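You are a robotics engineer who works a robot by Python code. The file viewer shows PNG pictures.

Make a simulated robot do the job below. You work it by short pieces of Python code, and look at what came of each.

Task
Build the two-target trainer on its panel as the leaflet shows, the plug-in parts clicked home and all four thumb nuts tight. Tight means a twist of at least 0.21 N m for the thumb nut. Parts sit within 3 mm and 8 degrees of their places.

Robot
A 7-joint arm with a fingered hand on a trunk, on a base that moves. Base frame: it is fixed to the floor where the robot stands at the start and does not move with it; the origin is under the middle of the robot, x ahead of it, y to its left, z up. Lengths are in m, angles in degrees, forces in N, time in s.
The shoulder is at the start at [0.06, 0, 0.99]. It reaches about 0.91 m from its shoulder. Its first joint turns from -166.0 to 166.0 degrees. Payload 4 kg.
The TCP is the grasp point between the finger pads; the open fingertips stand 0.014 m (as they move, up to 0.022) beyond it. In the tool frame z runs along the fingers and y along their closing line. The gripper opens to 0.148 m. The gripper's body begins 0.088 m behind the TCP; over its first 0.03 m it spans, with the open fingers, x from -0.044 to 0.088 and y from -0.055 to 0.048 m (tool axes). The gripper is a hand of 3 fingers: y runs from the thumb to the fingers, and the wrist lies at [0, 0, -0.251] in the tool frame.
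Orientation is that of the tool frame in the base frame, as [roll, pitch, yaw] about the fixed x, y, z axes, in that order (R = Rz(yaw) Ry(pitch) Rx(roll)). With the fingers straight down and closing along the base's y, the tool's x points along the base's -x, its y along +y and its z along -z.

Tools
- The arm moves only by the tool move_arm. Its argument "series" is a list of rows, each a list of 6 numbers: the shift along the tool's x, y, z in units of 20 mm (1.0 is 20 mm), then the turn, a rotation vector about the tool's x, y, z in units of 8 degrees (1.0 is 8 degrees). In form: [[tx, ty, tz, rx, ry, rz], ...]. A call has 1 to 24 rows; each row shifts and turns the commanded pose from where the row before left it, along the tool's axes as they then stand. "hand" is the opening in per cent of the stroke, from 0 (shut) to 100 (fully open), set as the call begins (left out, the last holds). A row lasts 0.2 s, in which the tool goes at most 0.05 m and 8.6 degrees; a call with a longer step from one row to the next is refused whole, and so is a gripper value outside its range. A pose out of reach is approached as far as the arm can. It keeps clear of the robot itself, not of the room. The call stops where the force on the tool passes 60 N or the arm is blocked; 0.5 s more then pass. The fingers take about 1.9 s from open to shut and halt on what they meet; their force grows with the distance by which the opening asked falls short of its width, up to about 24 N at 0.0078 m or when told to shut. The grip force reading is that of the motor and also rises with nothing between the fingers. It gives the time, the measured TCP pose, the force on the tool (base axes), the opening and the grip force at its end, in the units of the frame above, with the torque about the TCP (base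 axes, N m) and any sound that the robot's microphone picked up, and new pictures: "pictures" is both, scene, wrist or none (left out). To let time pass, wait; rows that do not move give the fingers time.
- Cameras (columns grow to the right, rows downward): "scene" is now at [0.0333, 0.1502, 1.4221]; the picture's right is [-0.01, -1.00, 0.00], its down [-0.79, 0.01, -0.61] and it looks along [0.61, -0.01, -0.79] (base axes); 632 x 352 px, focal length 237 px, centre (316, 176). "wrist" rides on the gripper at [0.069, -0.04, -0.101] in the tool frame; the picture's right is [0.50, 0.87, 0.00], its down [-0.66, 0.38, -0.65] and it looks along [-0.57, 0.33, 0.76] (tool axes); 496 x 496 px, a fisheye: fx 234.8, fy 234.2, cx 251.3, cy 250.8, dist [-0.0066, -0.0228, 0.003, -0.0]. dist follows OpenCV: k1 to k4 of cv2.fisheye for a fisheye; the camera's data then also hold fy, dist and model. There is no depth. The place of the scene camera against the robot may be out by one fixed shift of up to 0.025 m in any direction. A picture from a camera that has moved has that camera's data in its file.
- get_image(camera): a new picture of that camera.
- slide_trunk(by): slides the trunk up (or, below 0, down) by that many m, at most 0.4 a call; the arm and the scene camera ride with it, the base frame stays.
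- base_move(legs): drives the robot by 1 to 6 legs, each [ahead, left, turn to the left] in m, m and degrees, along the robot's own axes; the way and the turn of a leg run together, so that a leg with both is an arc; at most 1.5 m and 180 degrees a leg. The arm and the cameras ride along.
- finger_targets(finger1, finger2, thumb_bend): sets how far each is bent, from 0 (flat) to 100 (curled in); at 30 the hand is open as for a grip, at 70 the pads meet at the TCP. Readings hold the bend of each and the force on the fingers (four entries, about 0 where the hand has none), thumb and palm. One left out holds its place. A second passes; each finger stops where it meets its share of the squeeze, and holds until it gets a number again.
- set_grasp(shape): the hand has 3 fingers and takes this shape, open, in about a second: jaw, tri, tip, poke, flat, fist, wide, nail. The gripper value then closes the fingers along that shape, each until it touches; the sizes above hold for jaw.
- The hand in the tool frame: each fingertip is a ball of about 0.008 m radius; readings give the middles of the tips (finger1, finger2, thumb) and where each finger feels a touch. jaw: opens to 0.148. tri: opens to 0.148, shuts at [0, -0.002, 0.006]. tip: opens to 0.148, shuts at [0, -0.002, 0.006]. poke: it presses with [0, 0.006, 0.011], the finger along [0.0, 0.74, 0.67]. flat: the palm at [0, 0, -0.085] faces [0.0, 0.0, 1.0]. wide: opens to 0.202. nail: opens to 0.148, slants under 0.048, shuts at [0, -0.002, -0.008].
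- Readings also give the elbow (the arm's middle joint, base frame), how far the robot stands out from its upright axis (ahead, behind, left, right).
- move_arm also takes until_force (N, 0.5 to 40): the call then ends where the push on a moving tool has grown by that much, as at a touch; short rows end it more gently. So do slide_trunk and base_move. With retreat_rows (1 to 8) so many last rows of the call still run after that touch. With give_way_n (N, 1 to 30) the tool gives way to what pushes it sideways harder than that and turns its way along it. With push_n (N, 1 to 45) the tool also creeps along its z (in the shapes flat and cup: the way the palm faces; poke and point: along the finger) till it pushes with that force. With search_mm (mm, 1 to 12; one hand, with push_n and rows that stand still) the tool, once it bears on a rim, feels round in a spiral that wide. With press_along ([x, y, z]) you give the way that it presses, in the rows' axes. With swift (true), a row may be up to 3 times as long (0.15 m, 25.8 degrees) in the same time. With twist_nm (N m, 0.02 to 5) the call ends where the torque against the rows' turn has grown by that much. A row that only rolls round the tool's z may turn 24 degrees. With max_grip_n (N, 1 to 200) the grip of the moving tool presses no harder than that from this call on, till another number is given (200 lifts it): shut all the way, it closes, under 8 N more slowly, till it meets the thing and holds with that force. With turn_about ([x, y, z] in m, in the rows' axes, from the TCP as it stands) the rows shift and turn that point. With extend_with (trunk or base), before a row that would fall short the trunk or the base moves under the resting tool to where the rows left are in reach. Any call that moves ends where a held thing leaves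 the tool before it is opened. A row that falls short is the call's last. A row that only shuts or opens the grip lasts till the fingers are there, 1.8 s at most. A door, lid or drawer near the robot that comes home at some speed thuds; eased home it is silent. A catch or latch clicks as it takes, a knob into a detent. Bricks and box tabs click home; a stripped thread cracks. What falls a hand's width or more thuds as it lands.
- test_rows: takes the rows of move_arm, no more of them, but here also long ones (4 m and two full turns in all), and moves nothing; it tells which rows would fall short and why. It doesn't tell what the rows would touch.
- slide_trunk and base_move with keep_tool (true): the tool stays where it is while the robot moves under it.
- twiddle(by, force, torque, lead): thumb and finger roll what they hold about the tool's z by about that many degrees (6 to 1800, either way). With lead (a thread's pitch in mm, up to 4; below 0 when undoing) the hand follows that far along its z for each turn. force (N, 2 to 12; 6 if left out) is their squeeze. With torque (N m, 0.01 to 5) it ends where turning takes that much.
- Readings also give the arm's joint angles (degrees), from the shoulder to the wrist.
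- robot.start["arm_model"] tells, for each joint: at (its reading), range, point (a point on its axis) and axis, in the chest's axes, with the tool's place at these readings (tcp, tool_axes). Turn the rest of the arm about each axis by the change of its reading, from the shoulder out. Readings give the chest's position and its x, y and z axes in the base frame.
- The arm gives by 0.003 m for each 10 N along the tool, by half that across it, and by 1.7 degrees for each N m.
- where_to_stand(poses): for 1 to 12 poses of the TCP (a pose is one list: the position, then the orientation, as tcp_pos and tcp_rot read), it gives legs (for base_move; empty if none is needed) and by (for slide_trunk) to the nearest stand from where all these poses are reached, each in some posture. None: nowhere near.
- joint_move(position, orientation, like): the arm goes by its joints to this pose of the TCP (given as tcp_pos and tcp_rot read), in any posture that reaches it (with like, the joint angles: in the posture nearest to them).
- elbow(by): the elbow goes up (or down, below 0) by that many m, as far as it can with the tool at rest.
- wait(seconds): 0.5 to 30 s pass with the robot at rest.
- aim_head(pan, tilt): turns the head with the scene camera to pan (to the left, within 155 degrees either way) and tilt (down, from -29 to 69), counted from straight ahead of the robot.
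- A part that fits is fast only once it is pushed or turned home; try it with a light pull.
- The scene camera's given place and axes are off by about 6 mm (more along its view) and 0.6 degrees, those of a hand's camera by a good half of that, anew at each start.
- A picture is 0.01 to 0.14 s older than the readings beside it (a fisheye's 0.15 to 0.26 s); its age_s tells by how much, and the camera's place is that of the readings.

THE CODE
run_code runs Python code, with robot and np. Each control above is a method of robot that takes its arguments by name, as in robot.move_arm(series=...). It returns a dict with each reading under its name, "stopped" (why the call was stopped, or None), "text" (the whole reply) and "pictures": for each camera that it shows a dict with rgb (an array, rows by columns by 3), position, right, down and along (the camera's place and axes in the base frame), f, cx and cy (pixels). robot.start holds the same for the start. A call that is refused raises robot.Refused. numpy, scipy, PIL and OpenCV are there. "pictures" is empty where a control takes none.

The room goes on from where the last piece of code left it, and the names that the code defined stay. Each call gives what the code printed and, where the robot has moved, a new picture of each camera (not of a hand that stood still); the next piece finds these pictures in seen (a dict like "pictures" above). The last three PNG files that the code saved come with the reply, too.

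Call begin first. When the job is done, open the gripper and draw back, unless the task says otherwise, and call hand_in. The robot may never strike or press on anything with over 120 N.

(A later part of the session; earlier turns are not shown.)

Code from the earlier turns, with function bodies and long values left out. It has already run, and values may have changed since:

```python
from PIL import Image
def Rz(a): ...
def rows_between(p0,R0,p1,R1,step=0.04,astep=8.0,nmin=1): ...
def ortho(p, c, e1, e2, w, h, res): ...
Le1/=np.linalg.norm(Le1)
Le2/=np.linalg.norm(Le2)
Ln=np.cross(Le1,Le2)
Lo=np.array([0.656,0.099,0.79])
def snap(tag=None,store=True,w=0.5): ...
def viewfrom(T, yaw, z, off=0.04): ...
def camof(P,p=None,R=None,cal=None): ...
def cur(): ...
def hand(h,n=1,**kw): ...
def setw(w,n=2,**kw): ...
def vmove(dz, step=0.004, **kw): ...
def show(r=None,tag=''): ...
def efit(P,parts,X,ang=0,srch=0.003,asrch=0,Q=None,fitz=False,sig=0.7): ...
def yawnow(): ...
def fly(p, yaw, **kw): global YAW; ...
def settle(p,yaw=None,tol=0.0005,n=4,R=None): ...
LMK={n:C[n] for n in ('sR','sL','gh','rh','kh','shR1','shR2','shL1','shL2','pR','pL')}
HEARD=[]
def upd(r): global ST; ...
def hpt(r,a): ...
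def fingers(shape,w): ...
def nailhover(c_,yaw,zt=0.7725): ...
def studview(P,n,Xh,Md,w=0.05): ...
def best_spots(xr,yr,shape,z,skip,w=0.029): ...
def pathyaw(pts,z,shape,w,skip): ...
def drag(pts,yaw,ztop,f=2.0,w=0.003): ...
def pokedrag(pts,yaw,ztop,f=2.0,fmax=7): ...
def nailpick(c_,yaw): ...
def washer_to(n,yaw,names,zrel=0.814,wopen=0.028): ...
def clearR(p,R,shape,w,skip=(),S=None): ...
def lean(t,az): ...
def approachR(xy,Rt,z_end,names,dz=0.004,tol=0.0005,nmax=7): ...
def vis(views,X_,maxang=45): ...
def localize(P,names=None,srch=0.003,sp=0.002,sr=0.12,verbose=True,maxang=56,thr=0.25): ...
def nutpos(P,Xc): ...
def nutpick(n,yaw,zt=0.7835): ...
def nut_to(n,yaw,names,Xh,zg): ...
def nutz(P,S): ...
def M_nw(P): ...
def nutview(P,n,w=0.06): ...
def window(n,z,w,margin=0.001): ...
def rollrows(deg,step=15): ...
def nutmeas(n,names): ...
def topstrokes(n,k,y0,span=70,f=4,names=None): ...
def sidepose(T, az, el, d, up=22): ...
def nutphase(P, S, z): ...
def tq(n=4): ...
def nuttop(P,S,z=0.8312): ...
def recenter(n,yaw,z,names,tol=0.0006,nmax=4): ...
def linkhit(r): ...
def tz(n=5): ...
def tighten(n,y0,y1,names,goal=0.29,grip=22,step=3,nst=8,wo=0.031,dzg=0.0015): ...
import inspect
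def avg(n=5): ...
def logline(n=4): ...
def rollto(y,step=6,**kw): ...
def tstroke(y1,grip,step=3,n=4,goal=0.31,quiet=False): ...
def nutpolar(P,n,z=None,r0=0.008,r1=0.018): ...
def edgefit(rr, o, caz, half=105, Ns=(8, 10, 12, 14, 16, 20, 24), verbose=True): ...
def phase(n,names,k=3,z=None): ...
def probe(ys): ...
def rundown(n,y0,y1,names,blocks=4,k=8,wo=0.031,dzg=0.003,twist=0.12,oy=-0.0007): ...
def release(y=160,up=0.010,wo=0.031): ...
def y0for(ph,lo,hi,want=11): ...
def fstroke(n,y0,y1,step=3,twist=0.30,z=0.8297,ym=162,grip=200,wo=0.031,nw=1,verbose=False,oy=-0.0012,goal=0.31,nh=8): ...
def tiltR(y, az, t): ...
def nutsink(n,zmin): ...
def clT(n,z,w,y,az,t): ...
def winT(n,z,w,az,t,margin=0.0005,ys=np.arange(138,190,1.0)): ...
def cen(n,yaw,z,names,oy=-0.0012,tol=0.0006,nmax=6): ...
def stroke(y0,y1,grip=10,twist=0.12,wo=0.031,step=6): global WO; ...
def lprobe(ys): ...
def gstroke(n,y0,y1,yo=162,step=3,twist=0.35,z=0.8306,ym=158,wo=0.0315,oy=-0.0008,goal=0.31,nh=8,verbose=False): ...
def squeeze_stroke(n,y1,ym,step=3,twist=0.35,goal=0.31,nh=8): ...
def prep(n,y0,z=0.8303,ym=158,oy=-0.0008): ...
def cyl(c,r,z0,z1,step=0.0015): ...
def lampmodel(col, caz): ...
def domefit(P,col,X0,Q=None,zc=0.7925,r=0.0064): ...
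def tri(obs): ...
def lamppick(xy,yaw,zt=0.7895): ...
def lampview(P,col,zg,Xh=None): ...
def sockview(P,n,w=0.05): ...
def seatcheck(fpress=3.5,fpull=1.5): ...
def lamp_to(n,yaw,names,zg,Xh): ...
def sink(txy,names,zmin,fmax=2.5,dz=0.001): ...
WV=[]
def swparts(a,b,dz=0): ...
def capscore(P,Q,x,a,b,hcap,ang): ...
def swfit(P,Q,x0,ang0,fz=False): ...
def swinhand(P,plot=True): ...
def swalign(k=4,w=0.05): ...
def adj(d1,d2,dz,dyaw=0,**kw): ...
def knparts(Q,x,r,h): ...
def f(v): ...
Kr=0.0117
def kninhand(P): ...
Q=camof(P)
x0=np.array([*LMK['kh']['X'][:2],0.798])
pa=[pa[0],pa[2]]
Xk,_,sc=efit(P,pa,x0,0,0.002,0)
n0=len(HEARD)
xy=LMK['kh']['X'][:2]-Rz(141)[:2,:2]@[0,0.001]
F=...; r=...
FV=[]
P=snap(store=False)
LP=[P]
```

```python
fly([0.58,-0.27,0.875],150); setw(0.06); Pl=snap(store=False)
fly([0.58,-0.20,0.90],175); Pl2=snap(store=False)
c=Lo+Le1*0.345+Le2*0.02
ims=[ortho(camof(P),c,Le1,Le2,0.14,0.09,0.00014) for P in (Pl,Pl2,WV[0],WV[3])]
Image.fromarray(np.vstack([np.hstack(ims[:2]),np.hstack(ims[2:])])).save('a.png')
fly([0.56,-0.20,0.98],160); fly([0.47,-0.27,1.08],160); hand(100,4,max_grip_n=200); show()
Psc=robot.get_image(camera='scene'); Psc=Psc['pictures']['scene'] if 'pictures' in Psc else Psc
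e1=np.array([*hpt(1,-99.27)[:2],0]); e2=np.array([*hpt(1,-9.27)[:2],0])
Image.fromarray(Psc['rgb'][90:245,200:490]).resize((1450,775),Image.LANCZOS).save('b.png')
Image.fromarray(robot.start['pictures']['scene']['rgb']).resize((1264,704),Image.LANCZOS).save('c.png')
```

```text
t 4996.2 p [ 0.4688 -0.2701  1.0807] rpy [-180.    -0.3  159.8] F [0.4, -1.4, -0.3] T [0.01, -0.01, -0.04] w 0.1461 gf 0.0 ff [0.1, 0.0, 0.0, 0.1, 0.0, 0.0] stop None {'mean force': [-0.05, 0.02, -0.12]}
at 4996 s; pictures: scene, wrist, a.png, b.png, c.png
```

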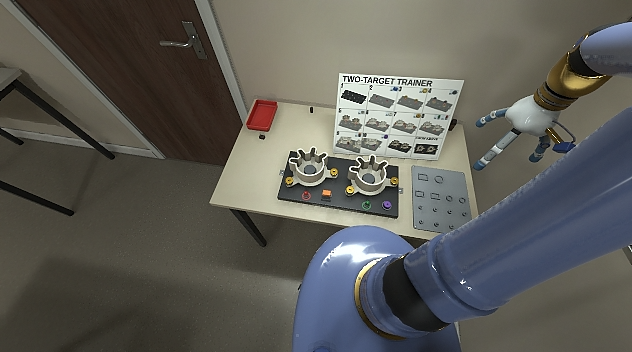

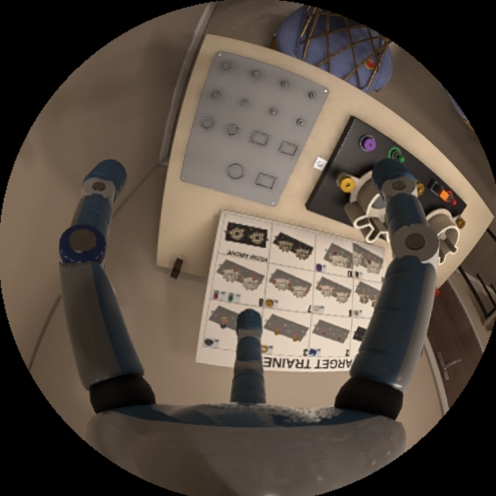

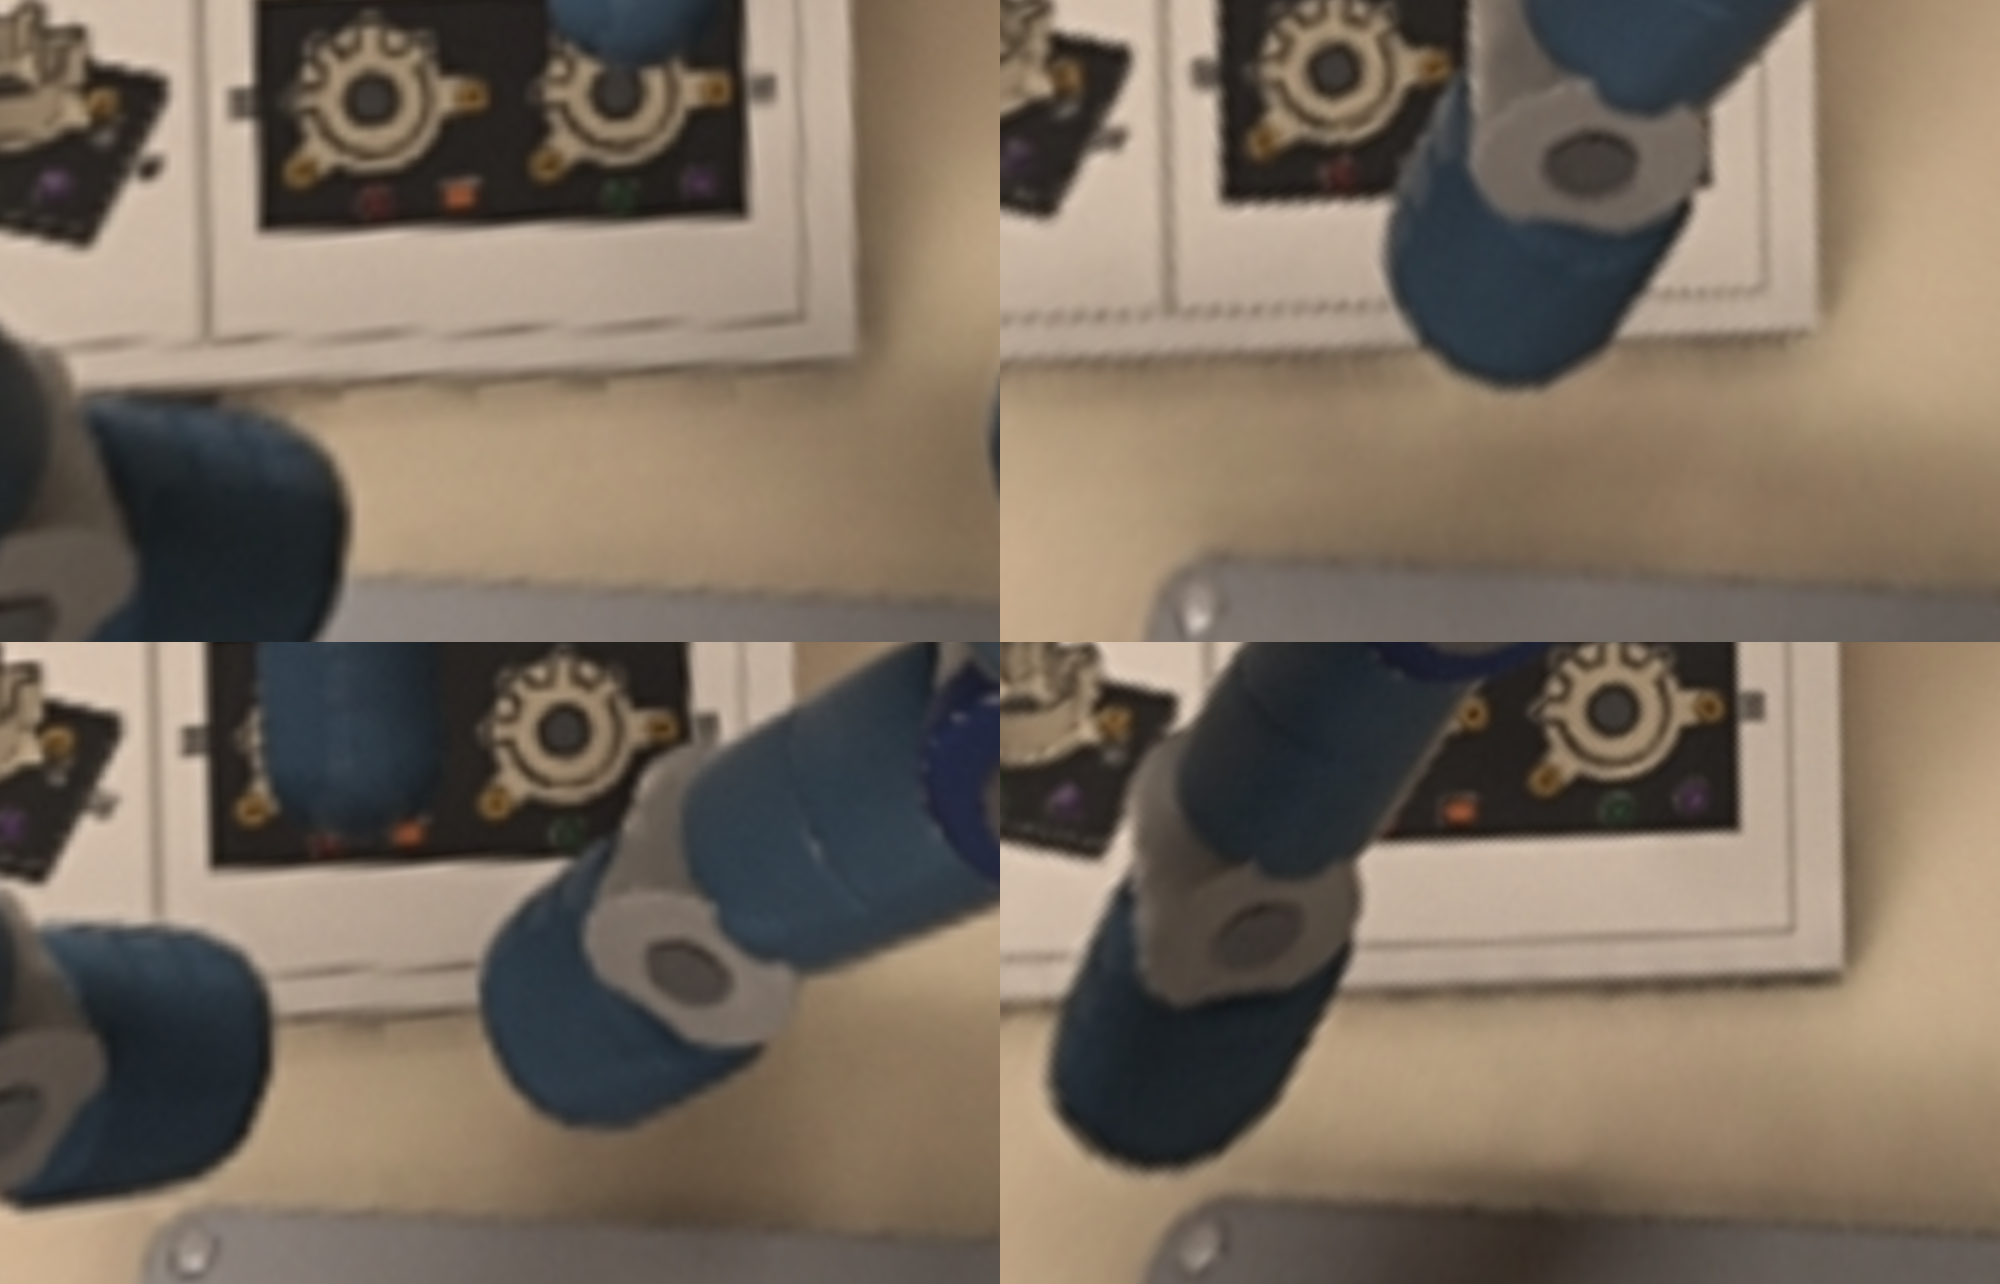

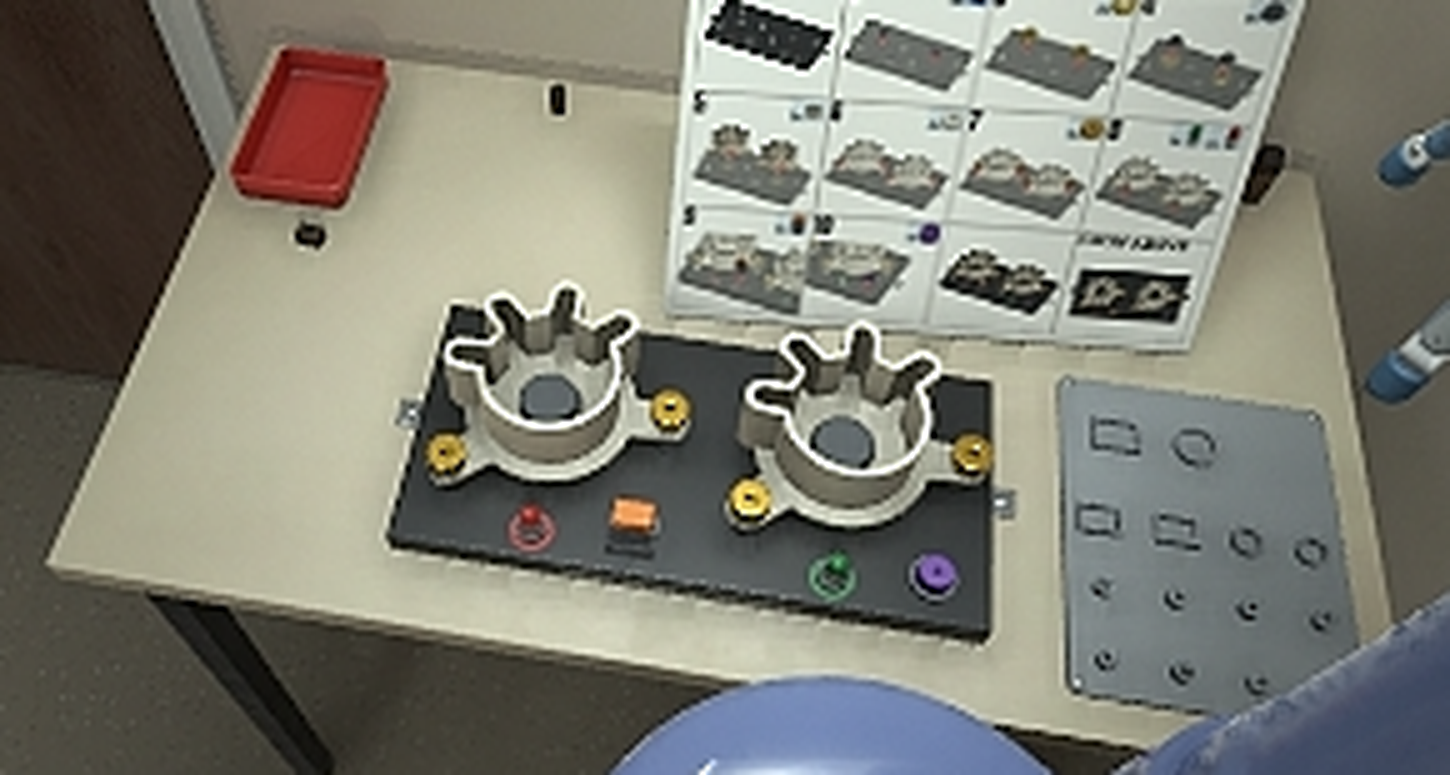

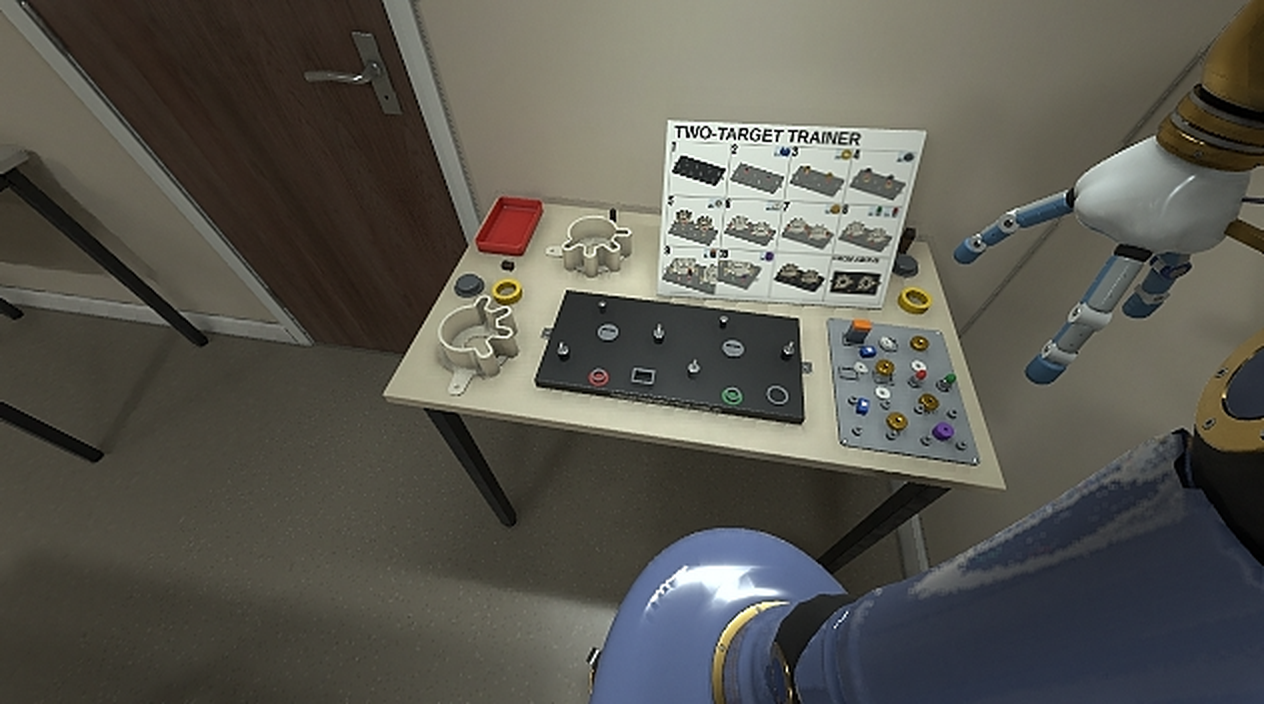

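Request:
hand_in()

```text
Handed in.
```

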